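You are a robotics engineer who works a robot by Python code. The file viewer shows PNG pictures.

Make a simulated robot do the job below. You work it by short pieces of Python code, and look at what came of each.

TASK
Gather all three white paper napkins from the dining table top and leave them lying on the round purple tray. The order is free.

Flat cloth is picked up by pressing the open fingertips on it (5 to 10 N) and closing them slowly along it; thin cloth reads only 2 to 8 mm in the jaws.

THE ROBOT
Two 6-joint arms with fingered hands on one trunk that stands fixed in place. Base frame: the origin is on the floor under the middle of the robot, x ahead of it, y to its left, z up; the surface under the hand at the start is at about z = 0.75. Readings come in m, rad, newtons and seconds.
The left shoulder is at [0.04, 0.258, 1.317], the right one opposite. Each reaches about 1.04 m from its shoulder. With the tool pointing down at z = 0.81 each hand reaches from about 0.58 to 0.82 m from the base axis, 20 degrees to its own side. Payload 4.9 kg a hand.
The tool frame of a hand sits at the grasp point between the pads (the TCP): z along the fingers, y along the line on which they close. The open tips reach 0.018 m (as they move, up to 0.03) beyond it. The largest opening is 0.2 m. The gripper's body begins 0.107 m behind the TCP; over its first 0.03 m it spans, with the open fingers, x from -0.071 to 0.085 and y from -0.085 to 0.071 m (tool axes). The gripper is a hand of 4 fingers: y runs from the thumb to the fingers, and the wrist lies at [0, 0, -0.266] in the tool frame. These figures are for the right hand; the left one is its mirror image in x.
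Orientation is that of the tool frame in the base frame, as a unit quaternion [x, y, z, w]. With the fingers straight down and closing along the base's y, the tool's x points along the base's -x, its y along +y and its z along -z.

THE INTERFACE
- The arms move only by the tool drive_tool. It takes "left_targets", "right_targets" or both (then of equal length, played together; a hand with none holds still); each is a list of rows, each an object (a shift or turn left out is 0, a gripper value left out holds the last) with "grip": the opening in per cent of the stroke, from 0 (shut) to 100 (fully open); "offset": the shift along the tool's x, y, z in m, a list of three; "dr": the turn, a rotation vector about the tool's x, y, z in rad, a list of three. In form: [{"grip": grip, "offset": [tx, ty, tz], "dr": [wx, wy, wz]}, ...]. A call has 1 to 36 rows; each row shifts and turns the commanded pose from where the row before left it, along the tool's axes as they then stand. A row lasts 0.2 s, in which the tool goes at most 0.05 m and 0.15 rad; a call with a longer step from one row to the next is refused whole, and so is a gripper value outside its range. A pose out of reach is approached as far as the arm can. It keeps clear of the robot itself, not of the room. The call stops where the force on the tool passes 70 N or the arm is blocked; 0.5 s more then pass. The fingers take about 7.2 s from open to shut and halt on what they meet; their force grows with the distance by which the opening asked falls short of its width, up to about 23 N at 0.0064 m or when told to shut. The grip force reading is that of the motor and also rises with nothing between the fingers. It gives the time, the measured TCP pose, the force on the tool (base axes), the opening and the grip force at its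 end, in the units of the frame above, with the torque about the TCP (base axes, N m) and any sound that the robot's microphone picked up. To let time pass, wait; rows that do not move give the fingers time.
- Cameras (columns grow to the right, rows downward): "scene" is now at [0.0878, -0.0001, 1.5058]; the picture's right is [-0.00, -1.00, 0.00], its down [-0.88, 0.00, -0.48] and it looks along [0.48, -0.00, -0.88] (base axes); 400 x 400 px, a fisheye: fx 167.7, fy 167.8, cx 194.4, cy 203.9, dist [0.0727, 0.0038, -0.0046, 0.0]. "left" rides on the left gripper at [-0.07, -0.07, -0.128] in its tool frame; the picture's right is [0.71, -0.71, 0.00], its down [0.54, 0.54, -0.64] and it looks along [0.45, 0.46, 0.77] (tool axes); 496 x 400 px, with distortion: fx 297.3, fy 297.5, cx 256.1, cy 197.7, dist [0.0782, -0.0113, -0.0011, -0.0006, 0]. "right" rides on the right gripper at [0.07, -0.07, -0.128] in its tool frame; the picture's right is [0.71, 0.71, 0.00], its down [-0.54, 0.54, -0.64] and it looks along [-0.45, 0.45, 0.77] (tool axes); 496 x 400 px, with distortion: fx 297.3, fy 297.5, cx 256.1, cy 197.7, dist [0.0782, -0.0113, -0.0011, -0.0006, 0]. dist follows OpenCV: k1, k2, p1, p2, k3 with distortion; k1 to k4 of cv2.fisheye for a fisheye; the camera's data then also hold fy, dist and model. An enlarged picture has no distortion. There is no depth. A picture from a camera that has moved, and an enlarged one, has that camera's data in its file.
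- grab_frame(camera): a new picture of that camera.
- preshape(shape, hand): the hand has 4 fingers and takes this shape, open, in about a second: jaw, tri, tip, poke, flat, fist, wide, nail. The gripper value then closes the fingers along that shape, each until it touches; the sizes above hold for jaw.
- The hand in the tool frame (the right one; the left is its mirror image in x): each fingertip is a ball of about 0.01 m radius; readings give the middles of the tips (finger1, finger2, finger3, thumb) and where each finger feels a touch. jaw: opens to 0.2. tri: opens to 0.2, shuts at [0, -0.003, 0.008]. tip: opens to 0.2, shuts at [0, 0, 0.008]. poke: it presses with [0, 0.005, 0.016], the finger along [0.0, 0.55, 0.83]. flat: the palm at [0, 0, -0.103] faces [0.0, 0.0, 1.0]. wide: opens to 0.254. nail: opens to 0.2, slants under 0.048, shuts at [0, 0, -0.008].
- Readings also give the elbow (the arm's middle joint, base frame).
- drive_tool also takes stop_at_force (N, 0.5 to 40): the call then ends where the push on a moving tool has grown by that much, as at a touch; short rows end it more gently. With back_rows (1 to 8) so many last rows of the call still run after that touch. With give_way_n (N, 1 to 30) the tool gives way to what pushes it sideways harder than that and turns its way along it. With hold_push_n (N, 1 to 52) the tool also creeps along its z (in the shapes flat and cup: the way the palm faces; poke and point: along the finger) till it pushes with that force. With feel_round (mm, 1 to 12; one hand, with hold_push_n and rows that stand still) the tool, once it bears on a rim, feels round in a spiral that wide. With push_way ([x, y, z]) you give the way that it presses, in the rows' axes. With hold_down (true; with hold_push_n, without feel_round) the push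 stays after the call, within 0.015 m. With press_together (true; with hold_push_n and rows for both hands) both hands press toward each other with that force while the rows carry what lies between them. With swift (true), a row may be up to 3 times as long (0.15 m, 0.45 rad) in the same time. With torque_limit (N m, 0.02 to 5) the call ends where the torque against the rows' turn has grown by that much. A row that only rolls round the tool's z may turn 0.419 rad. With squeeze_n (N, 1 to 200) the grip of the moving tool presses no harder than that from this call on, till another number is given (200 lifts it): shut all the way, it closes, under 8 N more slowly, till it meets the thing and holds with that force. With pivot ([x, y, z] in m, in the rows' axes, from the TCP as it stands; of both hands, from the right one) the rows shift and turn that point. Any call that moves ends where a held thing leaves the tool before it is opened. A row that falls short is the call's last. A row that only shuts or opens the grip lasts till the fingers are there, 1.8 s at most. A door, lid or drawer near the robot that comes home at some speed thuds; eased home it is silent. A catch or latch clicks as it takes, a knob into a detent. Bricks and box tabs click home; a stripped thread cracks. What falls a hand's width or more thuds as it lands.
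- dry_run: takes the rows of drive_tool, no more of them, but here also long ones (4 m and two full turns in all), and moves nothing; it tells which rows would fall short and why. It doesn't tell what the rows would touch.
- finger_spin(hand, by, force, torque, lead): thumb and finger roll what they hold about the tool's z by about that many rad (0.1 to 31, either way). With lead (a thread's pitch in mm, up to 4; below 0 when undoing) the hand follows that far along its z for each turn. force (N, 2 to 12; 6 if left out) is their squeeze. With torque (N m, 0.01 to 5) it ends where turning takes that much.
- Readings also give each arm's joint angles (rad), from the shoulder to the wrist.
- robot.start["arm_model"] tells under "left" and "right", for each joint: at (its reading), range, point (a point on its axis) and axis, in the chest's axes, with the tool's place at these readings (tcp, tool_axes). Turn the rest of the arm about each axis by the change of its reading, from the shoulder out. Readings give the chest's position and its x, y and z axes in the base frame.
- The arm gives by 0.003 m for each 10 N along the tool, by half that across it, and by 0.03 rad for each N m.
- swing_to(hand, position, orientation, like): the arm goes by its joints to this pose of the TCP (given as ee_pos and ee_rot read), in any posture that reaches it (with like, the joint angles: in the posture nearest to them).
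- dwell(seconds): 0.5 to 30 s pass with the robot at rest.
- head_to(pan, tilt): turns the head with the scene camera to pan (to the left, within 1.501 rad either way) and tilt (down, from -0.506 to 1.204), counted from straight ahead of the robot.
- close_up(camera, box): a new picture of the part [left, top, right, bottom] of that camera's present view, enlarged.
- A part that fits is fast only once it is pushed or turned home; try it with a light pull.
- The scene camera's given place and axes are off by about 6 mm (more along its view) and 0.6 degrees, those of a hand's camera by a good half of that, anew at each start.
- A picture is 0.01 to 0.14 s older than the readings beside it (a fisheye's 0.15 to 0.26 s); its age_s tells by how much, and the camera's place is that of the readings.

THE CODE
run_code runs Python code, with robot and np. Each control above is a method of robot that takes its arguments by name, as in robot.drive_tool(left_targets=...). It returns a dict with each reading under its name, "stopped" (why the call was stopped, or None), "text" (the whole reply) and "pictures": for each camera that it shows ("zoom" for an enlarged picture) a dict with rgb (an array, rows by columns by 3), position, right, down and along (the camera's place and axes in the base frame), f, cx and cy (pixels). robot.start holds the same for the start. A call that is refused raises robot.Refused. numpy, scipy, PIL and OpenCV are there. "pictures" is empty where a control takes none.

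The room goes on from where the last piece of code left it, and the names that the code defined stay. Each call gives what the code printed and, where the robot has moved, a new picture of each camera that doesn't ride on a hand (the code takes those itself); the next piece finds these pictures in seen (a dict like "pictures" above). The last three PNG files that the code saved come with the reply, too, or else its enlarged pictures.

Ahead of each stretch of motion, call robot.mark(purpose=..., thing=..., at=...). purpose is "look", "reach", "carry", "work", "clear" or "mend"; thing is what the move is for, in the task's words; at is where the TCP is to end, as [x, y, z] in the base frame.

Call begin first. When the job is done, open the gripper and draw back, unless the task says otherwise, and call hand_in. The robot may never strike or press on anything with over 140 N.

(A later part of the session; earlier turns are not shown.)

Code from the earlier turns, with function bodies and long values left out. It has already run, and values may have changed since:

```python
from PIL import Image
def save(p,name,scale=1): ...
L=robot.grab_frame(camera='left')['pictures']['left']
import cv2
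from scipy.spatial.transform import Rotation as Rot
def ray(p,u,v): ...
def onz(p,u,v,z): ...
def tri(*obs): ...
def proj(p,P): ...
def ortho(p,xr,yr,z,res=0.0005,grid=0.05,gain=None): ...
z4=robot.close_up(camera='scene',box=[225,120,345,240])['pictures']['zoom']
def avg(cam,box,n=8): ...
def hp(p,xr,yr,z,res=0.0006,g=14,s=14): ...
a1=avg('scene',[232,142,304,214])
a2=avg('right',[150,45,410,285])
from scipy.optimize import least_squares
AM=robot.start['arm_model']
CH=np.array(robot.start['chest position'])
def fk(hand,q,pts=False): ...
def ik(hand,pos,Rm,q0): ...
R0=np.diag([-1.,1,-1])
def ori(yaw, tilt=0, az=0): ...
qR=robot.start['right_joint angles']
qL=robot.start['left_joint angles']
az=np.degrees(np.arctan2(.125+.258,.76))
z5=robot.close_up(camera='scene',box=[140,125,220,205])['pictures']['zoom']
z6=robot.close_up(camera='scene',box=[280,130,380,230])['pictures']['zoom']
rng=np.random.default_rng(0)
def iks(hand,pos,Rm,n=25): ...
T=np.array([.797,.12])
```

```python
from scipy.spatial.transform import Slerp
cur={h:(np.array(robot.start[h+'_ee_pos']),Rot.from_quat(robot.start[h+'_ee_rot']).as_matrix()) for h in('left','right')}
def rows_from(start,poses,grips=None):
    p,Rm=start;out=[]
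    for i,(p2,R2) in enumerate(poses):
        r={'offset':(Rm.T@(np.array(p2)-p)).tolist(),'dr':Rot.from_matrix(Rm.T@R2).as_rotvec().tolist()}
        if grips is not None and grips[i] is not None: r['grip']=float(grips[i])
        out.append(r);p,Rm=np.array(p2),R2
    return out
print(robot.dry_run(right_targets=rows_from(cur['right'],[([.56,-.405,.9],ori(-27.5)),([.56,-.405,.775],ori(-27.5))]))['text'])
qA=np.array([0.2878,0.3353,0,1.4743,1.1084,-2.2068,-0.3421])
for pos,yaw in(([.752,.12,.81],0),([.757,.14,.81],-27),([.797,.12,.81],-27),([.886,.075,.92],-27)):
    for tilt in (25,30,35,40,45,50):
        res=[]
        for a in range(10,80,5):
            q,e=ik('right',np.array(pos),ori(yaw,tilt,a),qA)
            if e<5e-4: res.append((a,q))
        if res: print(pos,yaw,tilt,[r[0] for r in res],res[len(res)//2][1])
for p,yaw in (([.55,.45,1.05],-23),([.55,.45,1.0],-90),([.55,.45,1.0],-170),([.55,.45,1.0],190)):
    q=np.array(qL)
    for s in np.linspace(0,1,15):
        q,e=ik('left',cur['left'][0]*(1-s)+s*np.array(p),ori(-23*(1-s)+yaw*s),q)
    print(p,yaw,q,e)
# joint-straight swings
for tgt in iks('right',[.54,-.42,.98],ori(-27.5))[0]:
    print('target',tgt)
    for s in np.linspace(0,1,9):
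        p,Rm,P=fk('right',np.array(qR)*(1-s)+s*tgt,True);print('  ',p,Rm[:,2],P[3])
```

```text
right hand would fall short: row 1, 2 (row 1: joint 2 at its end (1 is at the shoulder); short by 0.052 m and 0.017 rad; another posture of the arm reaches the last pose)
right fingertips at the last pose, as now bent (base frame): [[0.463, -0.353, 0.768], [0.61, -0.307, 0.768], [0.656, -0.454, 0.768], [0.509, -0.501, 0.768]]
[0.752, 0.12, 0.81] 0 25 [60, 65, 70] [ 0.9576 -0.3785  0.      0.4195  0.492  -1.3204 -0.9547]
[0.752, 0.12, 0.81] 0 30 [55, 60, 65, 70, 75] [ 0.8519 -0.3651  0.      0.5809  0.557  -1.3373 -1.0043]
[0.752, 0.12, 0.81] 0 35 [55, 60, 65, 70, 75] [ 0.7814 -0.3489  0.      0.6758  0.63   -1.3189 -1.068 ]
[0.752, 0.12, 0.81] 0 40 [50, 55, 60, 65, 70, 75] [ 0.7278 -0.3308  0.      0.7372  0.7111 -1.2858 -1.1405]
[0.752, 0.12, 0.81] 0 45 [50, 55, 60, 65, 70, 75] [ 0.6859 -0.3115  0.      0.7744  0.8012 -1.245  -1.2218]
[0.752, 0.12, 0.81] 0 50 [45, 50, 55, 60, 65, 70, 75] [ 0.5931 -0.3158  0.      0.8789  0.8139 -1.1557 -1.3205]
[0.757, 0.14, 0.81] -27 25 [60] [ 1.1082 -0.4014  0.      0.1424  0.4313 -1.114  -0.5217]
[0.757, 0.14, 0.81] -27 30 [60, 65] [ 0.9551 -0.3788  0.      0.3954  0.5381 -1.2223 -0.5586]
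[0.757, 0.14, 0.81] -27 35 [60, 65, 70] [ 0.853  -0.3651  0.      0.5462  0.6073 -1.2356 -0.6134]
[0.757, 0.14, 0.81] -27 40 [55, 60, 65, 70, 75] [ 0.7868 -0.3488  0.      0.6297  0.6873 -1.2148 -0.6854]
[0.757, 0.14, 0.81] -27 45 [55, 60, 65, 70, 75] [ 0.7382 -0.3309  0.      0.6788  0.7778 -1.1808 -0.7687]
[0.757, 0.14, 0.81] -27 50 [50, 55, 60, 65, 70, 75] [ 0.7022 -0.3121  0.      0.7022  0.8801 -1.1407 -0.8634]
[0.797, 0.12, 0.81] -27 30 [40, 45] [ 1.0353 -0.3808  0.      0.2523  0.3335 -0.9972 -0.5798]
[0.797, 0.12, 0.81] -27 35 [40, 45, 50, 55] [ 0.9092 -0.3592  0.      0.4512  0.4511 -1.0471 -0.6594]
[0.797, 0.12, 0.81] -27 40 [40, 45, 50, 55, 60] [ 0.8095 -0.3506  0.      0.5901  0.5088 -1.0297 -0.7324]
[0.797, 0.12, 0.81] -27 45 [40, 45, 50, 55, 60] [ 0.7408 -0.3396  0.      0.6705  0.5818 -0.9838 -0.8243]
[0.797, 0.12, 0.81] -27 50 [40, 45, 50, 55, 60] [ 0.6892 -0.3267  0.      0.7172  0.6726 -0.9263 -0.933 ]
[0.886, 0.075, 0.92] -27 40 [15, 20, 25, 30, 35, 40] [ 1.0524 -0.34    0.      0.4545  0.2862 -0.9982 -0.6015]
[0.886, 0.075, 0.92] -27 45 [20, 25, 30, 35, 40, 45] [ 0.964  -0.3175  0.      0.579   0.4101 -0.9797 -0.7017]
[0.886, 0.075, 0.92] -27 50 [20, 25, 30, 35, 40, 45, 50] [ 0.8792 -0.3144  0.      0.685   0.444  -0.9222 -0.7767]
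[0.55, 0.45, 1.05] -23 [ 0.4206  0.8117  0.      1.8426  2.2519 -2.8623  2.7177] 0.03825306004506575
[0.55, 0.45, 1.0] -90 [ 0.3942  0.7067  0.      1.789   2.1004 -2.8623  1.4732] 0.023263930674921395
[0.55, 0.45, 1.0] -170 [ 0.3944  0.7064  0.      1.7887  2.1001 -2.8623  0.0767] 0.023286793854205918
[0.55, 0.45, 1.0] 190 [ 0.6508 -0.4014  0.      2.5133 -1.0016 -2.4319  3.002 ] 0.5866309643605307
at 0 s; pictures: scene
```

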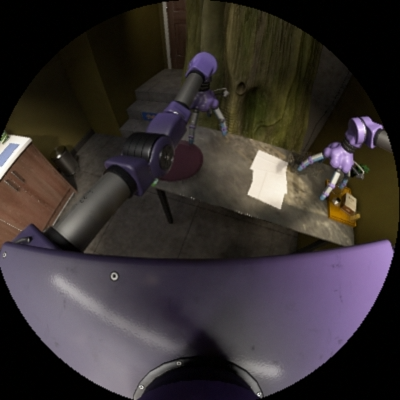

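```python
for pos,tilt in (([.57,-.41,.90],0),([.57,-.41,.92],8)):
  for tgt in iks('right',pos,ori(-27.5,tilt,-20),15)[0]:
    print('target',pos,tilt,tgt)
    for s in np.linspace(0,1,9):
        p,Rm,P=fk('right',np.array(qR)*(1-s)+s*tgt,True);print('  ',p,Rm[:,2],P[3])
for p,yaw,tilt in (([.66,.52,1.0],-23,0),([.66,.52,1.0],-150,0),([.68,.52,1.0],-170,0),([.70,.55,1.0],-170,10)):
    q=np.array(qL);mx=0
    for s in np.linspace(0,1,15):
        q,e=ik('left',cur['left'][0]*(1-s)+s*np.array(p),ori(-23*(1-s)+yaw*s,tilt*s,0),q);mx=max(mx,e)
    print(p,yaw,q,mx)
z7=robot.close_up(camera='scene',box=[30,60,210,240])['pictures']['zoom'];z7['rgb']=(255*(z7['rgb']/255)**.6).astype(np.uint8);save(z7,'a.png',2)
print('box',onz(z6,58/2,427/2,.755),onz(z6,215/2,432/2,.755),'yellow',onz(z6,243/2,448/2,.77),onz(z6,258/2,620/2,.755),'jug',onz(z6,325/2,485/2,.765))
```

```text
target [0.57, -0.41, 0.9] 0 [0.3925 0.4155 0.     1.6497 2.3627 2.7676 0.8774]
   [ 0.4862 -0.5549  1.0205] [ 0.0004  0.0015 -1.    ] [ 0.1222 -0.6017  1.4437]
   [ 0.4561 -0.4102  1.0684] [-0.0616  0.6418 -0.7644] [ 0.0919 -0.6238  1.384 ]
   [ 0.4539 -0.3308  1.2178] [-0.0408  0.9921 -0.1186] [ 0.0732 -0.632   1.3173]
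   [ 0.4457 -0.3859  1.3855] [-0.0715  0.7885  0.6108] [ 0.0674 -0.6261  1.2482]
   [ 0.4243 -0.5524  1.4563] [-0.1841  0.1159  0.9761] [ 0.075  -0.6062  1.1811]
   [ 0.4156 -0.7238  1.3682] [-0.2798 -0.6247  0.729 ] [ 0.0947 -0.5731  1.1207]
   [ 0.4482 -0.7771  1.1643] [-0.2458 -0.9692  0.0169] [ 0.1245 -0.5281  1.0707]
   [ 0.5155 -0.6559  0.9681] [-0.0973 -0.7003 -0.7071] [ 0.1611 -0.4728  1.0345]
   [ 0.57 -0.41  0.9 ] [-0.  0. -1.] [ 0.2007 -0.4095  1.0142]
target [0.57, -0.41, 0.9] 0 [ 0.3925  0.4156  0.      1.6498  1.6397 -2.7678  0.1543]
   [ 0.4862 -0.5549  1.0205] [ 0.0004  0.0015 -1.    ] [ 0.1222 -0.6017  1.4437]
   [ 0.6013 -0.4834  1.0604] [ 0.4847  0.3663 -0.7943] [ 0.0919 -0.6238  1.384 ]
   [ 0.6955 -0.4978  1.1599] [ 0.8685  0.3638 -0.3368] [ 0.0732 -0.632   1.3173]
   [ 0.7304 -0.5978  1.2226] [ 1.     -0.0087 -0.0024] [ 0.0674 -0.6261  1.2482]
   [ 0.71   -0.7029  1.1828] [ 0.8914 -0.4501 -0.0534] [ 0.075  -0.6062  1.1811]
   [ 0.6649 -0.7251  1.0649] [ 0.6586 -0.6294 -0.4124] [ 0.0947 -0.5731  1.1207]
   [ 0.6189 -0.6463  0.9513] [ 0.3965 -0.4765 -0.7847] [ 0.1245 -0.5281  1.0707]
   [ 0.5823 -0.5213  0.8986] [ 0.1542 -0.1936 -0.9689] [ 0.1611 -0.4729  1.0345]
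   [ 0.57 -0.41  0.9 ] [-0.  0. -1.] [ 0.2007 -0.4095  1.0142]
target [0.57, -0.41, 0.92] 8 [ 0.3212  0.4545  0.      1.798   1.4866 -2.5859  0.0462]
   [ 0.4862 -0.5549  1.0205] [ 0.0004  0.0015 -1.    ] [ 0.1222 -0.6017  1.4437]
   [ 0.5911 -0.4749  1.052 ] [ 0.4512  0.3698 -0.8122] [ 0.093  -0.6234  1.3852]
   [ 0.6819 -0.4696  1.1435] [ 0.8261  0.4144 -0.3819] [ 0.0738 -0.6319  1.3203]
   [ 0.7247 -0.5467  1.2124] [ 0.994   0.105  -0.0313] [ 0.0661 -0.627   1.2528]
   [ 0.7176 -0.6435  1.1946] [ 0.9469 -0.3214 -0.0137] [ 0.0702 -0.6088  1.1868]
   [ 0.682  -0.6802  1.0988] [ 0.7675 -0.5619 -0.3086] [ 0.0854 -0.5779  1.1261]
   [ 0.638  -0.6265  0.9904] [ 0.5378 -0.4983 -0.68  ] [ 0.11   -0.5355  1.0745]
   [ 0.5964 -0.5178  0.9279] [ 0.3061 -0.2589 -0.9161] [ 0.1415 -0.4832  1.0348]
   [ 0.57 -0.41  0.92] [ 0.1308 -0.0476 -0.9903] [ 0.1768 -0.4227  1.0093]
target [0.57, -0.41, 0.92] 8 [0.3212 0.4544 0.     1.7978 2.5232 2.5857 1.0828]
   [ 0.4862 -0.5549  1.0205] [ 0.0004  0.0015 -1.    ] [ 0.1222 -0.6017  1.4437]
   [ 0.4539 -0.4007  1.0664] [-0.0652  0.649  -0.758 ] [ 0.093  -0.6234  1.3852]
   [ 0.4508 -0.3157  1.2167] [-0.0436  0.9934 -0.1064] [ 0.0738 -0.6319  1.3203]
   [ 0.4468 -0.3669  1.3858] [-0.0518  0.7816  0.6217] [ 0.0661 -0.627   1.2528]
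   [ 0.4348 -0.5302  1.4606] [-0.1174  0.1047  0.9876] [ 0.0702 -0.6088  1.1868]
   [ 0.4354 -0.7008  1.3805] [-0.1605 -0.6395  0.7518] [ 0.0854 -0.5779  1.1261]
   [ 0.4701 -0.7582  1.1856] [-0.094  -0.9941  0.0546] [ 0.11   -0.5355  1.0744]
   [ 0.5298 -0.6458  0.9934] [ 0.0554 -0.7405 -0.6698] [ 0.1415 -0.4831  1.0348]
   [ 0.57 -0.41  0.92] [ 0.1308 -0.0476 -0.9903] [ 0.1768 -0.4227  1.0093]
[0.66, 0.52, 1.0] -23 [ 0.8107  0.4965  0.      1.19    1.585  -2.7677  2.1792] 0.02840435608513315
[0.66, 0.52, 1.0] -150 [ 0.8111  0.4964  0.      1.1894  1.5841 -2.7669 -0.0383] 0.028381450317825983
[0.68, 0.52, 1.0] -170 [ 0.8772  0.4639  0.      1.0869  1.4354 -2.6615 -0.5115] 0.01979294029269834
[0.7, 0.55, 1.0] -170 [ 0.8109  0.5446  0.      1.1514  1.3036 -2.3242 -0.7596] 0.004411335384113986
box [ 0.715  -0.6188  0.755 ] [ 0.7049 -0.8529  0.755 ] yellow [ 0.6628 -0.8639  0.77  ] [ 0.3991 -0.7767  0.755 ] jug [ 0.6008 -0.9565  0.765 ]
at 0 s; pictures: a.png
```

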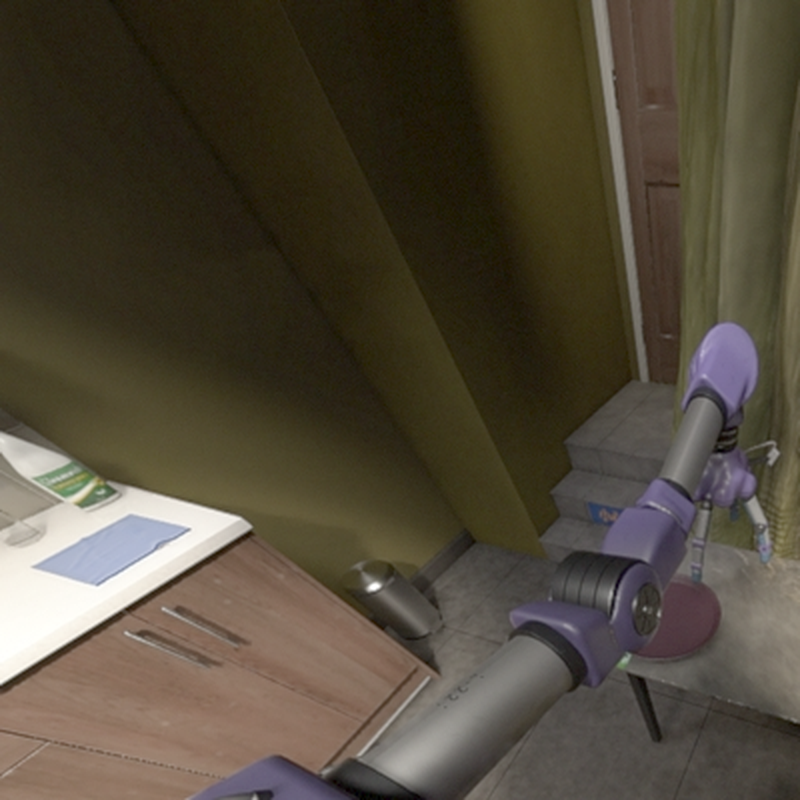

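```python
def dev(q0,q1):
    a=fk('right',q0)[0];b=fk('right',q1)[0];m=0;zz=9
    for s in np.linspace(0,1,21):
        p=fk('right',np.array(q0)*(1-s)+s*q1)[0];t=np.clip((p-a)@(b-a)/((b-a)@(b-a)),0,1);m=max(m,np.linalg.norm(p-a-t*(b-a)));zz=min(zz,p[2])
    return round(m,3),round(zz,3)
for pos,tilt,a in (([.58,-.42,.96],20,0),([.60,-.43,1.0],25,0),([.62,-.43,1.02],35,0),([.62,-.43,1.05],40,0),([.60,-.42,1.0],35,10),([.60,-.42,1.0],40,20),([.58,-.42,1.0],35,20),([.58,-.42,.98],35,30)):
    q,e=ik('right',np.array(pos),ori(-27.5,tilt,a),qA);print(pos,tilt,a,q,round(e,4),dev(qR,q))
def ease(n):
    s=np.linspace(0,1,n+1)[1:];return 0.35*s+0.65*(3*s*s-2*s**3)
def bez(P,s):
    P=[np.array(p,float) for p in P]
    while len(P)>1:P=[a*(1-s)+b*s for a,b in zip(P[:-1],P[1:])]
    return P[0]
def slerp(Ra,Rb,s): return Ra@Rot.from_rotvec(s*Rot.from_matrix(Ra.T@Rb).as_rotvec()).as_matrix()
def check(hand,q,poses):
    mx=0;Q=[]
    for p,Rm in poses:
        q,e=ik(hand,np.array(p),Rm,q);mx=max(mx,e);Q.append(q)
    Q=np.array(Q);print('ik err',round(mx,4),'min',Q.min(0),'max',Q.max(0),'step',np.abs(np.diff(Q,axis=0)).max(0) if len(Q)>1 else '')
def steps(rows): print('n',len(rows),'max',max(np.linalg.norm(r.get('offset',0)) for r in rows),max(np.linalg.norm(r.get('dr',0)) for r in rows))
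Lp=[(bez([cur['left'][0],[.83,.25,1.04],[.72,.54,1.03]],s),cur['left'][1]) for s in ease(18)]
check('left',qL,Lp);Lrows=rows_from(cur['left'],Lp);steps(Lrows)
print(robot.dry_run(left_targets=Lrows)['text'])
```

```text
[0.58, -0.42, 0.96] 20 0 [ 0.219   0.6724  0.      1.9438  1.4241 -2.1525 -0.1107] 0.0 (np.float64(0.299), np.float64(0.96))
[0.6, -0.43, 1.0] 25 0 [ 0.2571  0.7396  0.      1.9563  1.4298 -2.069  -0.1334] 0.0 (np.float64(0.29), np.float64(1.0))
[0.62, -0.43, 1.02] 35 0 [ 0.1837  0.8312  0.      2.0154  1.2863 -1.7584 -0.2219] 0.0 (np.float64(0.246), np.float64(1.02))
[0.62, -0.43, 1.05] 40 0 [ 0.1393  0.9605  0.      2.0773  1.2703 -1.6004 -0.1944] 0.0 (np.float64(0.212), np.float64(1.021))
[0.6, -0.42, 1.0] 35 10 [ 0.0601  0.9875  0.      2.0339  1.3703 -1.5201 -0.2462] 0.0 (np.float64(0.239), np.float64(1.0))
[0.6, -0.42, 1.0] 40 20 [-0.0763  1.2106  0.      2.0075  1.4676 -1.1173 -0.3662] 0.0 (np.float64(0.206), np.float64(1.0))
[0.58, -0.42, 1.0] 35 20 [-0.0739  1.2547  0.      2.035   1.5286 -1.2168 -0.3   ] 0.0 (np.float64(0.22), np.float64(1.0))
[0.58, -0.42, 0.98] 35 30 [-0.0575  1.1875  0.      1.9512  1.6479 -1.2405 -0.4199] 0.0 (np.float64(0.241), np.float64(0.98))
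ik err 0.0 min [ 1.0973 -0.3898  0.      0.6312  0.7663 -2.5099  1.8128] max [ 1.2182  0.4321  0.      0.7992  1.173  -2.386   2.3943] step [0.0092 0.0615 0.     0.0182 0.0332 0.0151 0.0425]
n 18 max 0.04191288646248454 0.0
every row is in reach
left fingertips at the last pose, as now bent (base frame): [[0.82, 0.498, 1.021], [0.762, 0.642, 1.021], [0.618, 0.584, 1.022], [0.676, 0.44, 1.022]]
at 0 s; pictures: scene
```

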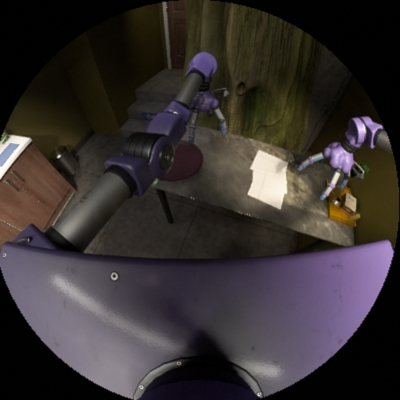

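```python
last=None
def upd(r,show=True):
    global last
    last=r
    for h in('left','right'):
        if h+'_ee_pos' in r: cur[h]=(np.array(r[h+'_ee_pos']),Rot.from_quat(r[h+'_ee_rot']).as_matrix())
    if show: print('stopped:',r['stopped']);print('\n'.join(l for l in r['text'].split('\n') if not l.startswith(('left_','chest','head'))))
    return r
robot.mark(purpose='reach',thing='top white paper napkin',at=[.562,-.403,.773])
upd(robot.preshape(shape='tip',hand='right'))
robot.mark(purpose='clear',thing='left hand out of the way to the round purple tray',at=[.72,.54,1.03])
r=upd(robot.drive_tool(left_targets=Lrows,right_targets=[{'grip':float(g)} for g in np.linspace(100,40,19)[1:]]))
print(cur['left'][0])
R=robot.grab_frame(camera='right')['pictures']['right']; save(R,'r.png',2)
z5=robot.close_up(camera='scene',box=[125,120,215,210])['pictures']['zoom']
Image.fromarray(ortho(z5,(0.55,1.05),(-0.15,0.35),0.778,res=0.0007,gain=(0,160))).save('a.png')
```

```text
stopped: None
time_s: 0.9
right_ee_pos: [0.4872, -0.555, 1.0197]
right_ee_rot: [0.2, 0.98, -0.001, 0.0]
right_ft_force: [0.1, 0.1, -0.6]
right_moment: [0.0, 0.02, 0.04]
right_gripper_width: 0.1999
right_gripper_force: 0.0
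right_shape: tip
right_fingertips: [[0.1448, -0.0003, -0.0117], [-0.0003, 0.1086, 0.0082], [-0.1449, -0.0004, -0.0118], [-0.0003, -0.1104, 0.0081]]
right_joint angles: [-0.358, 1.979, 0.0, 1.78, -1.623, 1.342, 1.808]
right_elbow: [0.1226, -0.6011, 1.4432]
stopped: None
time_s: 5.0
right_ee_pos: [0.4871, -0.5551, 1.0197]
right_ee_rot: [0.2, 0.98, -0.001, 0.0]
right_ft_force: [-0.1, -0.6, 0.1]
right_moment: [-0.02, 0.01, -0.01]
right_gripper_width: 0.0792
right_gripper_force: 0.1
right_shape: tip
right_fingertips: [[0.1449, 0.0, -0.0128], [-0.0004, 0.0477, 0.0068], [-0.1442, -0.0004, -0.0133], [0.0, -0.0485, 0.0081]]
right_joint angles: [-0.358, 1.977, 0.0, 1.78, -1.623, 1.342, 1.808]
right_elbow: [0.1225, -0.6015, 1.4429]
left joints allow a turn about the tool's z of: [4.712, -1.047]
right joints allow a turn about the tool's z of: [1.047, -4.712]
[0.7173 0.5411 1.0286]
at 5 s; pictures: scene, r.png, a.png
```

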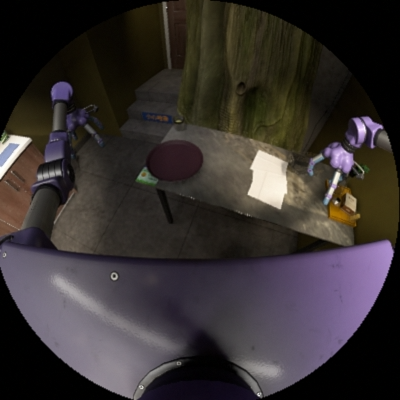

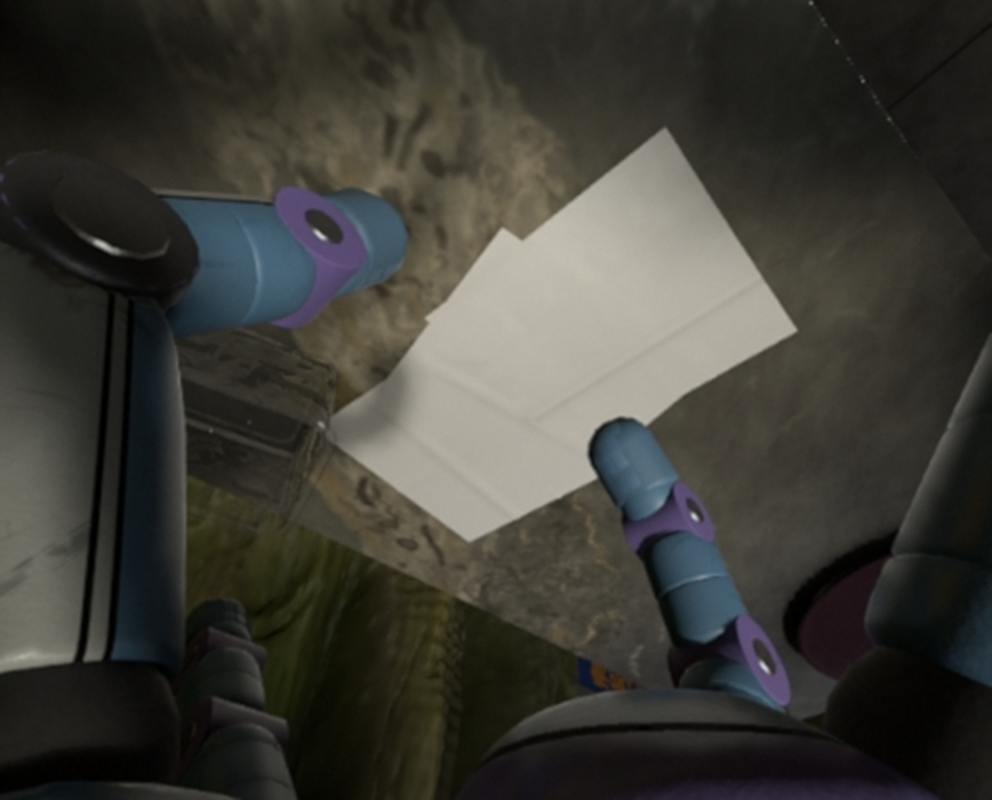

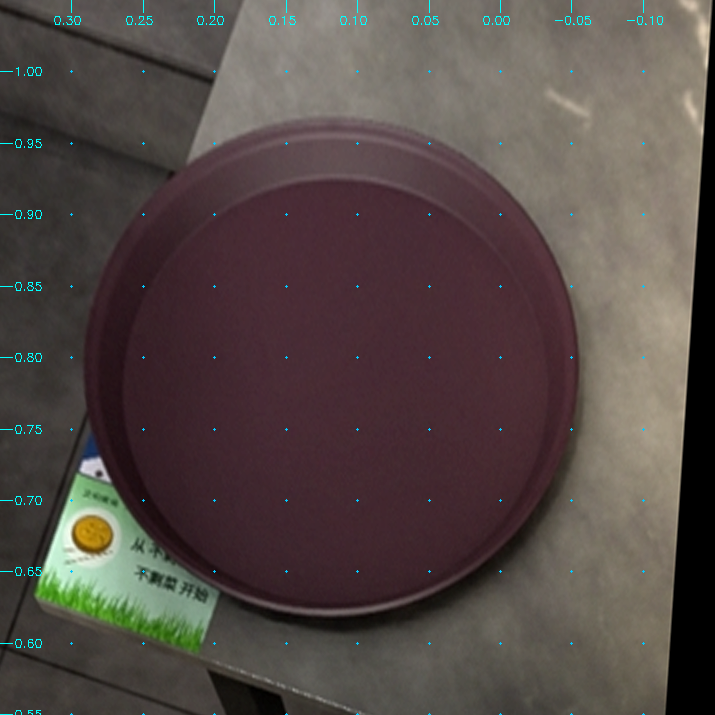

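```python
T=np.array([.796,.119])
pos=np.array([.60,-.42,1.0]);Rm=ori(-27.5,42,18)
q,e=ik('right',pos,Rm,qA);print(q,e,dev(qR,q))
robot.mark(purpose='reach',thing='top white paper napkin',at=[.562,-.403,.773])
try:
    r=upd(robot.swing_to(hand='right',position=pos.tolist(),orientation=Rot.from_matrix(Rm).as_quat().tolist(),like=q.tolist()))
except robot.Refused as e: print('refused',e)
```

```text
[-0.1368  1.2781  0.      2.0315  1.4012 -0.9922 -0.3447] 2.2965745832615102e-14 (np.float64(0.188), np.float64(1.0))
stopped: None
time_s: 11.0
right_ee_pos: [0.6001, -0.42, 1.0005]
right_ee_rot: [0.221, 0.906, 0.189, 0.306]
right_ft_force: [0.1, -0.1, 0.2]
right_moment: [-0.01, 0.02, -0.02]
right_gripper_width: 0.0804
right_gripper_force: 0.1
right_shape: tip
right_fingertips: [[0.1464, 0.0002, -0.0132], [-0.0002, 0.0486, 0.0084], [-0.1462, -0.0002, -0.0127], [0.0003, -0.0499, 0.0077]]
right_joint angles: [-0.454, 1.857, 0.0, 2.032, 1.295, -0.398, -0.133]
right_elbow: [0.1132, -0.6164, 1.3949]
at 11 s; pictures: scene
```

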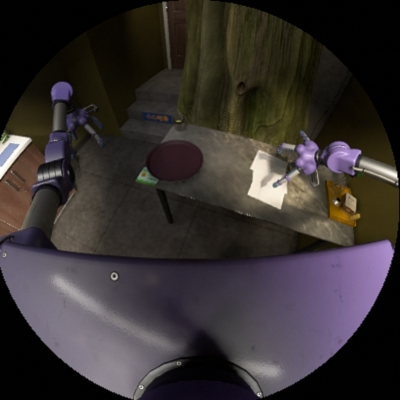

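```python
qn=np.array(last['right_joint angles'])
for pos,tilt,a in (([.562,-.403,.84],0,0),([.565,-.405,.87],5,0),([.57,-.405,.88],10,0),([.575,-.405,.90],15,0),([.58,-.405,.92],20,0),([.58,-.405,.93],25,0)):
    o,b=iks('right',pos,ori(-27.5,tilt,a),20)
    print(pos,tilt)
    for q in o: print('   ',q,dev(qn,q))
q,e=ik('right',np.array([.562,-.403,.84]),ori(-27.5),qA)
for s in np.linspace(0,1,9):
    p,Rm,P=fk('right',qn*(1-s)+s*q,True);print('  ',p,Rm[:,2],P[3])
```

```text
[0.562, -0.403, 0.84] 0
    [ 0.3132  0.3791  0.      1.6119  1.3577 -2.4857 -0.101 ] (np.float64(0.149), np.float64(0.839))
    [0.3132 0.379  0.     1.6117 2.5525 2.4854 1.0938] (np.float64(0.372), np.float64(0.84))
[0.565, -0.405, 0.87] 5
    [ 0.2829  0.4342  0.      1.7175  1.3897 -2.4394 -0.087 ] (np.float64(0.126), np.float64(0.868))
    [0.2829 0.4341 0.     1.7173 2.6539 2.4392 1.1772] (np.float64(0.357), np.float64(0.87))
[0.57, -0.405, 0.88] 10
    [ 0.2399  0.4734  0.      1.7851  1.3342 -2.3057 -0.1456] (np.float64(0.112), np.float64(0.879))
    [0.2399 0.4733 0.     1.7849 2.7864 2.3055 1.3066] (np.float64(0.334), np.float64(0.88))
[0.575, -0.405, 0.9] 15
    [ 0.2065  0.5246  0.      1.8582  1.3121 -2.2013 -0.168 ] (np.float64(0.096), np.float64(0.899))
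[0.58, -0.405, 0.92] 20
    [ 0.1725  0.5817  0.      1.9248  1.2861 -2.0875 -0.1877] (np.float64(0.081), np.float64(0.919))
    [-0.8065  2.5605  0.      1.9247  1.6317 -0.258   0.0078] (np.float64(0.016), np.float64(0.92))
    [-0.8064  2.56    0.      1.9228 -1.6226  0.2584  3.002 ] (np.float64(0.051), np.float64(0.92))
[0.58, -0.405, 0.93] 25
    [ 0.1086  0.6513  0.      1.9903  1.2362 -1.9288 -0.2164] (np.float64(0.065), np.float64(0.93))
    [-0.7674  2.4905  0.      1.9901 -2.1454  0.2898 -2.8372] (np.float64(0.062), np.float64(0.93))
    [-0.7674  2.4909  0.      1.9903  1.1414 -0.2897  0.4509] (np.float64(0.013), np.float64(0.93))
   [ 0.5998 -0.4203  0.9999] [ 0.6371  0.2068 -0.7425] [ 0.1155 -0.6169  1.3974]
   [ 0.602  -0.4826  0.992 ] [ 0.6349  0.0759 -0.7689] [ 0.0838 -0.6301  1.341 ]
   [ 0.5939 -0.5293  0.9733] [ 0.5906 -0.023  -0.8066] [ 0.0635 -0.6308  1.2786]
   [ 0.5803 -0.5558  0.9456] [ 0.5139 -0.0812 -0.854 ] [ 0.0558 -0.6187  1.2142]
   [ 0.5661 -0.5601  0.9132] [ 0.4157 -0.098  -0.9042] [ 0.0611 -0.5944  1.1519]
   [ 0.5553 -0.5431  0.8815] [ 0.3064 -0.0815 -0.9484] [ 0.0783 -0.5587  1.0959]
   [ 0.5504 -0.508   0.8561] [ 0.1948 -0.0472 -0.9797] [ 0.1055 -0.5128  1.0497]
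   [ 0.5525 -0.4596  0.8413] [ 0.0893 -0.0142 -0.9959] [ 0.1399 -0.4583  1.0162]
   [ 0.562 -0.403  0.84 ] [-0.  0. -1.] [ 0.1778 -0.3969  0.9974]
at 11 s; pictures: none, as the robot has not moved
```

```python
u=np.array([np.cos(np.radians(-27.5)),np.sin(np.radians(-27.5))]);v=np.array([-u[1],u[0]])
mid=(np.array([.5544,-.2877])+np.array([.4625,-.4626]))/2
gA=mid+0.064*u;print(gA)
pos=np.array([gA[0],gA[1],.85]);Rm=ori(-27.5)
q,e=ik('right',pos,Rm,qA);print(q,e,dev(qn,q))
robot.mark(purpose='reach',thing='top white paper napkin',at=[gA[0],gA[1],.773])
try:
    r=upd(robot.swing_to(hand='right',position=pos.tolist(),orientation=Rot.from_matrix(Rm).as_quat().tolist(),like=q.tolist()))
except robot.Refused as e: print('refused',e)
R=robot.grab_frame(camera='right')['pictures']['right']; save(R,'r.png',2)
Image.fromarray(ortho(R,(0.42,0.95),(-0.68,-0.2),0.755,res=0.0007)).save('a.png')
```

```text
[ 0.5652 -0.4047]
[ 0.3304  0.3841  0.      1.6128  1.3923 -2.5232 -0.0714] 6.458548097226628e-11 (np.float64(0.148), np.float64(0.848))
stopped: None
time_s: 16.1
right_ee_pos: [0.5577, -0.4237, 0.852]
right_ee_rot: [0.261, 0.963, 0.059, 0.041]
right_ft_force: [-1.6, -0.2, 0.0]
right_moment: [0.02, 0.0, 0.03]
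right_gripper_width: 0.0804
right_gripper_force: 0.1
right_shape: tip
right_fingertips: [[0.1464, 0.0002, -0.0132], [-0.0002, 0.0486, 0.0084], [-0.1462, -0.0002, -0.0127], [0.0003, -0.0499, 0.0077]]
right_joint angles: [-1.005, 2.581, 0.0, 1.688, 2.787, -0.41, -1.004]
right_elbow: [0.322, -0.4576, 1.458]
at 16 s; pictures: scene, r.png, a.png
```

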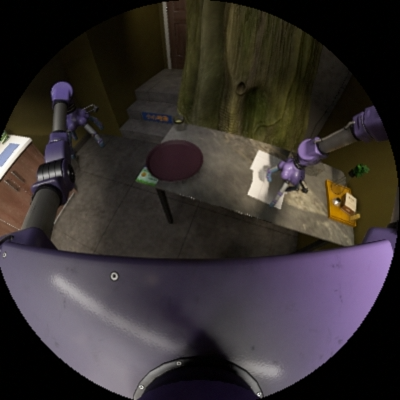

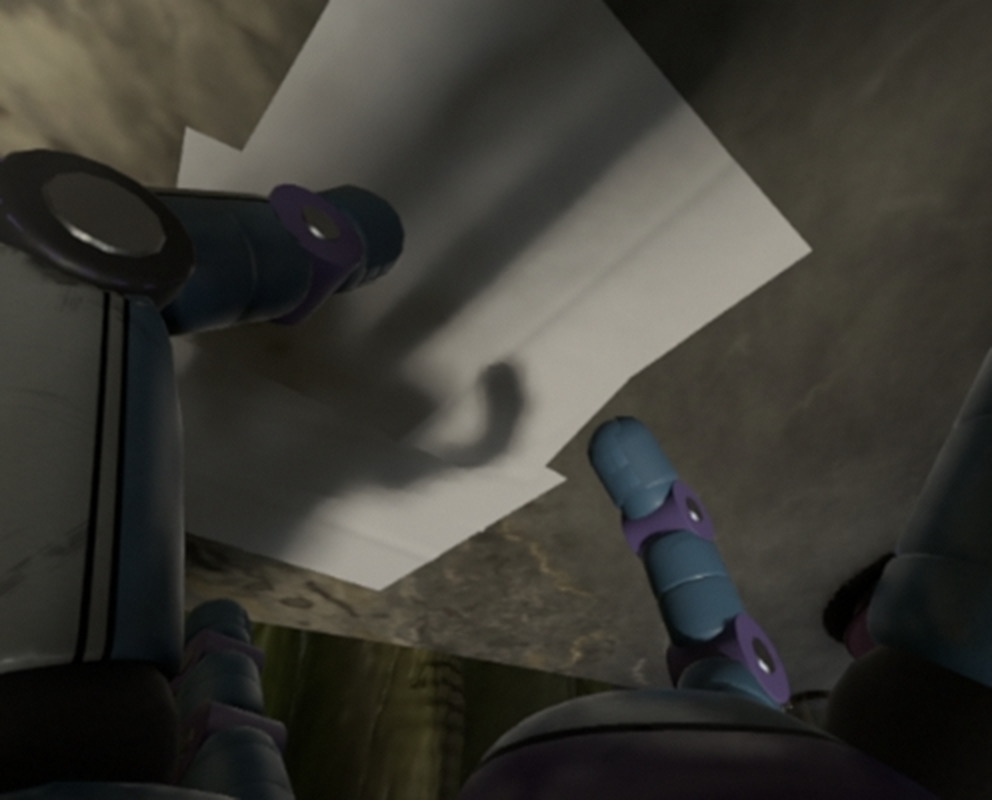

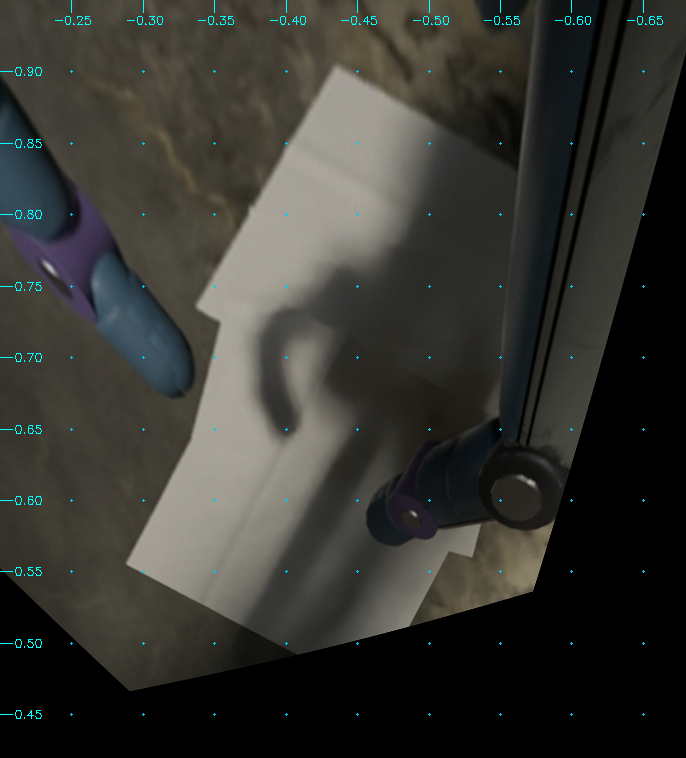

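```python
print(last['text'])
E0=np.array([.04,-.633,1.317])
def Wof(p,Rm): return np.array(p)-.266*Rm[:,2]
print(Wof(*cur['right']),np.linalg.norm(Wof(*cur['right'])-E0))
def wpose(azw,elw,rad,Rm):
    a,e=np.radians(azw),np.radians(elw)
    W=E0+rad*np.array([np.cos(e)*np.cos(a),np.cos(e)*np.sin(a),np.sin(e)]);return (W+.266*Rm[:,2],Rm)
endp=(np.array([gA[0],gA[1],.82]),ori(-27.5))
for rad in (.39,.37,.34):
  for e1,e2 in((-15,-30),(-25,-25),(-5,-35)):
    Rm=ori(-27.5,25,0)
    ps=[wpose(18,e1,rad,Rm),wpose(18,e2,rad,Rm),endp]
    print(rad,e1,e2,ps[0][0],ps[1][0]);print('   ',robot.dry_run(right_targets=rows_from(cur['right'],ps))['text'])
```

```text
time_s: 16.1
left_ee_pos: [0.7174, 0.541, 1.0285]
left_ee_rot: [0.201, 0.98, -0.002, 0.0]
left_ft_force: [0.1, -0.7, 0.2]
left_moment: [0.02, -0.01, -0.01]
left_gripper_width: 0.2001
left_gripper_force: 0.1
left_shape: jaw
left_fingertips: [[-0.1096, 0.0005, 0.008], [-0.0008, 0.1101, 0.0083], [0.1104, 0.0, 0.0076], [0.0001, -0.11, 0.0083]]
left_joint angles: [1.089, 0.435, 0.0, 0.796, 1.182, -2.484, 1.822]
left_elbow: [0.355, 0.4166, 1.188]
right_ee_pos: [0.5577, -0.4237, 0.852]
right_ee_rot: [0.261, 0.963, 0.059, 0.041]
right_ft_force: [-1.6, -0.2, 0.0]
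right_moment: [0.02, 0.0, 0.03]
right_gripper_width: 0.0804
right_gripper_force: 0.1
right_shape: tip
right_fingertips: [[0.1464, 0.0002, -0.0132], [-0.0002, 0.0486, 0.0084], [-0.1462, -0.0002, -0.0127], [0.0003, -0.0499, 0.0077]]
right_joint angles: [-1.005, 2.581, 0.0, 1.688, 2.787, -0.41, -1.004]
right_elbow: [0.322, -0.4576, 1.458]
chest position: [-0.0001, -0.0008, 1.3171]
chest axes: [[1.0, 0.0, 0.0], [0.0, 1.0, 0.0], [0.0, 0.0, 1.0]]
head pan, tilt: [-0.002, 1.072]
[ 0.5285 -0.4482  1.1153] 0.5599096700834503
0.39 -15 -30 [ 0.5107 -0.5166  0.975 ] [ 0.4736 -0.5286  0.8809]
    right hand would fall short: row 2 (row 2: the arm can't take that pose from this posture; short by 0.02 m and 0.0 rad; another posture of the arm reaches the last pose)
right fingertips at the last pose, as now bent (base frame): [[0.437, -0.326, 0.837], [0.588, -0.345, 0.801], [0.702, -0.449, 0.821], [0.547, -0.434, 0.814]]
0.39 -25 -25 [ 0.4886 -0.5238  0.9111] [ 0.4886 -0.5238  0.9111]
    every row is in reach
right fingertips at the last pose, as now bent (base frame): [[0.437, -0.326, 0.837], [0.588, -0.345, 0.801], [0.702, -0.449, 0.821], [0.547, -0.435, 0.814]]
0.39 -5 -35 [ 0.5219 -0.5129  1.0419] [ 0.4562 -0.5343  0.8522]
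    right hand would fall short: row 2 (row 2: the arm can't take that pose from this posture; short by 0.101 m and 0.0 rad; another posture of the arm reaches the last pose)
right fingertips at the last pose, as now bent (base frame): [[0.437, -0.326, 0.837], [0.588, -0.345, 0.801], [0.702, -0.449, 0.821], [0.547, -0.434, 0.814]]
0.37 -15 -30 [ 0.4923 -0.5226  0.9802] [ 0.4572 -0.534   0.8909]
    right hand would fall short: row 2 (row 2: the arm can't take that pose from this posture; short by 0.096 m and 0.0 rad; another posture of the arm reaches the last pose)
right fingertips at the last pose, as now bent (base frame): [[0.437, -0.326, 0.837], [0.588, -0.345, 0.801], [0.702, -0.449, 0.821], [0.547, -0.434, 0.815]]
0.37 -25 -25 [ 0.4713 -0.5294  0.9196] [ 0.4713 -0.5294  0.9196]
    right hand would fall short: row 1, 2 (row 1: the arm can't take that pose from this posture; short by 0.013 m and 0.035 rad; another posture of the arm reaches the last pose)
right fingertips at the last pose, as now bent (base frame): [[0.437, -0.326, 0.837], [0.588, -0.345, 0.801], [0.702, -0.449, 0.821], [0.547, -0.435, 0.814]]
0.37 -5 -35 [ 0.503  -0.5191  1.0437] [ 0.4407 -0.5393  0.8637]
    right hand would fall short: row 2 (row 2: the arm can't take that pose from this posture; short by 0.155 m and 0.0 rad; another posture of the arm reaches the last pose)
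right fingertips at the last pose, as now bent (base frame): [[0.437, -0.326, 0.837], [0.588, -0.345, 0.801], [0.702, -0.449, 0.821], [0.547, -0.434, 0.814]]
0.34 -15 -30 [ 0.4648 -0.5315  0.9879] [ 0.4325 -0.542   0.9059]
    right hand would fall short: row 1, 2 (row 1: the arm can't take that pose from this posture; short by 0.03 m and 0.052 rad; another posture of the arm reaches the last pose)
right fingertips at the last pose, as now bent (base frame): [[0.437, -0.326, 0.837], [0.587, -0.345, 0.801], [0.702, -0.449, 0.821], [0.547, -0.434, 0.814]]
0.34 -25 -25 [ 0.4455 -0.5378  0.9322] [ 0.4455 -0.5378  0.9322]
    right hand would fall short: row 1, 2 (row 1: the arm can't take that pose from this posture; short by 0.037 m and 0.07 rad; another posture of the arm reaches the last pose)
right fingertips at the last pose, as now bent (base frame): [[0.437, -0.326, 0.837], [0.588, -0.345, 0.801], [0.702, -0.449, 0.821], [0.547, -0.435, 0.814]]
0.34 -5 -35 [ 0.4745 -0.5283  1.0463] [ 0.4173 -0.5469  0.8809]
    right hand would fall short: row 1, 2, 3 (row 1: the arm can't take that pose from this posture; short by 0.02 m and 0.035 rad; another posture of the arm reaches the last pose)
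right fingertips at the last pose, as now bent (base frame): [[0.437, -0.326, 0.837], [0.588, -0.345, 0.801], [0.702, -0.449, 0.821], [0.547, -0.434, 0.815]]
at 16 s; pictures: scene
```

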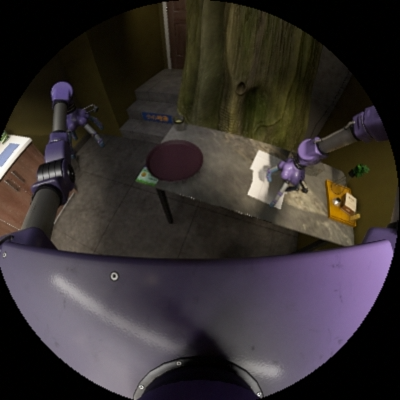

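```python
print(robot.dry_run(right_targets=[{'offset':[0,0,0]}])['text'])
cmd=(np.array([gA[0],gA[1],.85]),ori(-27.5))
qn=np.array(last['right_joint angles'])
IDX=[0,1,3,4,5,6];RG=np.array(AM['right']['range'])
def jac(q):
    m=AM['right'];Rm=np.eye(3);t=np.zeros(3);A=[];P=[]
    for i in IDX:
        a=np.array(m['axis'][i]);p=np.array(m['point'][i]);P.append(Rm@p+t+CH);A.append(Rm@a)
        Ri=cv2.Rodrigues(a*(q[i]-m['at'][i]))[0];t=Rm@(p-Ri@p)+t;Rm=Rm@Ri
    pos=Rm@np.array(m['tcp'])+t+CH;Rr=Rm@np.array(m['tool_axes']).T
    A=np.array(A);P=np.array(P)
    return pos,Rr,np.r_[np.cross(A,pos-P).T,A.T]
def dls(q,poses,lam,w,it,start):
    q=q.copy();Q=[];E=[];pp=start
    for p2,R2 in poses:
        for s in(.5,1):
            p=pp[0]*(1-s)+p2*s;Rm=slerp(pp[1],R2,s)
            for k in range(it):
                a,b,J=jac(q);e=np.r_[p-a,w*cv2.Rodrigues(Rm@b.T)[0].ravel()];J=J*np.r_[1,1,1,w,w,w][:,None]
                d=J.T@np.linalg.solve(J@J.T+lam**2*np.eye(6),e);d*=min(1,.2/(np.abs(d).max()+1e-9))
                q[IDX]+=d;q=np.clip(q,RG[:,0],RG[:,1])
        pp=(p2,R2);Q.append(q.copy());E.append(np.linalg.norm(e[:3]))
    return np.array(Q),np.array(E)
from scipy.interpolate import CubicSpline
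def spline(keys,n):
    # smooth path through key poses, even in (length, turn), eased at the ends
    Rb=keys[0][1];X=np.array([np.r_[p,Rot.from_matrix(Rm@Rb.T).as_rotvec()/3] for p,Rm in keys])
    t=np.r_[0,np.cumsum(np.linalg.norm(np.diff(X,axis=0),axis=1))]
    cs=CubicSpline(t,X,bc_type='natural');tt=np.linspace(0,t[-1],400);Y=cs(tt)
    L_=np.r_[0,np.cumsum(np.linalg.norm(np.diff(Y,axis=0),axis=1))]
    Z=cs(np.interp(ease(n)*L_[-1],L_,tt))
    return [(z[:3],Rot.from_rotvec(z[3:]*3).as_matrix()@Rb) for z in Z]
cands={}
for rad in (.395,.385):
  for e1,e2 in((-15,-27),(-20,-32),(-22,-28)):
    Rm=ori(-27.5,28,-15)
    ps=spline([cmd,wpose(18,e1,rad,Rm),wpose(18,e2,rad+.008,Rm),endp],26);cands[(rad,e1,e2)]=ps
    print(rad,e1,e2,'zmin',min(p[2] for p,_ in ps));print('   ',robot.dry_run(right_targets=rows_from(cmd,ps))['text'].split('\n')[0])
    for lam,w,it in((.01,.3,5),(.05,.3,5),(.1,.3,10),(.05,1,20)):
        Q,E=dls(qn,ps,lam,w,it,cmd);print('      ',Q[-1],round(E.max(),3),np.abs(np.diff(Q,axis=0)).max(0).round(2))
```

```text
every row is in reach
right fingertips at the last pose, as now bent (base frame): [[0.436, -0.337, 0.863], [0.588, -0.361, 0.842], [0.695, -0.472, 0.863], [0.542, -0.449, 0.842]]
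0.395 -15 -27 zmin 0.8199999999999998
    right hand would fall short: row 11, 12, 13, 14, 20, 21, 22, 23, 24, 25, 26 (row 11: the arm can't take that pose from this posture; short by 0.015 m and 0.052 rad; another posture of the arm reaches the last pose)
       [-1.1359  2.5656  0.      1.5882  2.8623 -0.4844 -0.9525] 0.066 [0.27 0.44 0.   0.04 0.34 0.35 0.27]
       [ 0.3079  0.3668  0.      1.5689  1.2746 -2.3969 -0.1835] 0.045 [0.21 0.32 0.   0.06 0.16 0.37 0.14]
       [ 0.3079  0.3668  0.      1.5689  1.2746 -2.3969 -0.1835] 0.042 [0.3  0.46 0.   0.08 0.16 0.52 0.11]
       [-1.1324  2.5656  0.      1.5917  2.8623 -0.4845 -0.9495] 0.065 [0.27 0.44 0.   0.04 0.34 0.35 0.27]
0.395 -20 -32 zmin 0.8114101983146551
    right hand would fall short: row 11, 12, 13, 14, 26 (row 11: the arm can't take that pose from this posture; short by 0.022 m and 0.052 rad; another posture of the arm reaches the last pose)
       [ 0.3079  0.3668  0.      1.5689  1.2746 -2.3969 -0.1835] 0.048 [0.22 0.4  0.   0.04 0.18 0.35 0.12]
       [ 0.3079  0.3668  0.      1.5689  1.2746 -2.3969 -0.1835] 0.045 [0.29 0.42 0.   0.08 0.18 0.5  0.15]
       [ 0.3079  0.3668  0.      1.5689  1.2746 -2.3969 -0.1835] 0.042 [0.38 0.56 0.   0.09 0.18 0.64 0.16]
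       [-1.1324  2.5656  0.      1.5917  2.8623 -0.4845 -0.9495] 0.065 [0.24 0.43 0.   0.04 0.36 0.34 0.31]
0.395 -22 -28 zmin 0.8192376449138948
    right hand would fall short: row 11, 12, 13 (row 11: the arm can't take that pose from this posture; short by 0.015 m and 0.052 rad; another posture of the arm reaches the last pose)
       [ 0.3079  0.3668  0.      1.5689  1.2746 -2.3969 -0.1835] 0.046 [0.2  0.38 0.   0.04 0.18 0.35 0.12]
       [ 0.3079  0.3668  0.      1.5689  1.2746 -2.3969 -0.1835] 0.045 [0.31 0.48 0.   0.06 0.18 0.52 0.16]
       [ 0.3079  0.3668  0.      1.5689  1.2746 -2.3969 -0.1835] 0.042 [0.31 0.48 0.   0.06 0.18 0.51 0.16]
       [-1.1324  2.5656  0.      1.5917  2.8623 -0.4845 -0.9495] 0.065 [0.22 0.35 0.   0.04 0.33 0.27 0.25]
0.385 -15 -27 zmin 0.82
    right hand would fall short: row 11, 12, 13, 14, 25, 26 (row 11: the arm can't take that pose from this posture; short by 0.02 m and 0.052 rad; another posture of the arm reaches the last pose)
       [ 0.3079  0.3668  0.      1.5689  1.2746 -2.3969 -0.1835] 0.046 [0.2  0.34 0.   0.05 0.16 0.31 0.11]
       [ 0.3079  0.3668  0.      1.5689  1.2746 -2.3969 -0.1835] 0.044 [0.34 0.54 0.   0.07 0.16 0.59 0.14]
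       [ 0.3079  0.3668  0.      1.5689  1.2746 -2.3969 -0.1835] 0.042 [0.33 0.52 0.   0.06 0.16 0.56 0.15]
       [-1.1324  2.5656  0.      1.5917  2.8623 -0.4845 -0.9495] 0.065 [0.23 0.37 0.   0.05 0.34 0.31 0.26]
0.385 -20 -32 zmin 0.8130559277313691
    right hand would fall short: row 10, 11, 12, 13, 14, 26 (row 10: the arm can't take that pose from this posture; short by 0.006 m and 0.017 rad; another posture of the arm reaches the last pose)
       [-1.1359  2.5656  0.      1.5882  2.8623 -0.4844 -0.9525] 0.066 [0.24 0.42 0.   0.05 0.36 0.33 0.28]
       [-1.1313  2.5656  0.      1.5938  2.8623 -0.4795 -0.9529] 0.064 [0.23 0.46 0.   0.07 0.35 0.32 0.27]
       [-1.1213  2.5656  0.      1.6046  2.8623 -0.4704 -0.9626] 0.059 [0.31 0.59 0.   0.08 0.34 0.4  0.32]
       [-1.1324  2.5656  0.      1.5917  2.8623 -0.4845 -0.9495] 0.065 [0.25 0.44 0.   0.05 0.36 0.41 0.3 ]
0.385 -22 -28 zmin 0.8197858089632568
    right hand would fall short: row 11, 12, 13 (row 11: the arm can't take that pose from this posture; short by 0.023 m and 0.052 rad; another posture of the arm reaches the last pose)
       [ 0.3079  0.3668  0.      1.5689  1.2746 -2.3969 -0.1835] 0.045 [0.26 0.46 0.   0.05 0.18 0.44 0.17]
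       [ 0.3079  0.3668  0.      1.5689  1.2746 -2.3969 -0.1835] 0.044 [0.28 0.45 0.   0.05 0.18 0.47 0.18]
       [ 0.3079  0.3668  0.      1.5689  1.2746 -2.3969 -0.1835] 0.042 [0.3  0.45 0.   0.08 0.18 0.53 0.12]
       [-1.1324  2.5656  0.      1.5917  2.8623 -0.4845 -0.9495] 0.065 [0.23 0.42 0.   0.05 0.33 0.39 0.25]
at 16 s; pictures: scene
```

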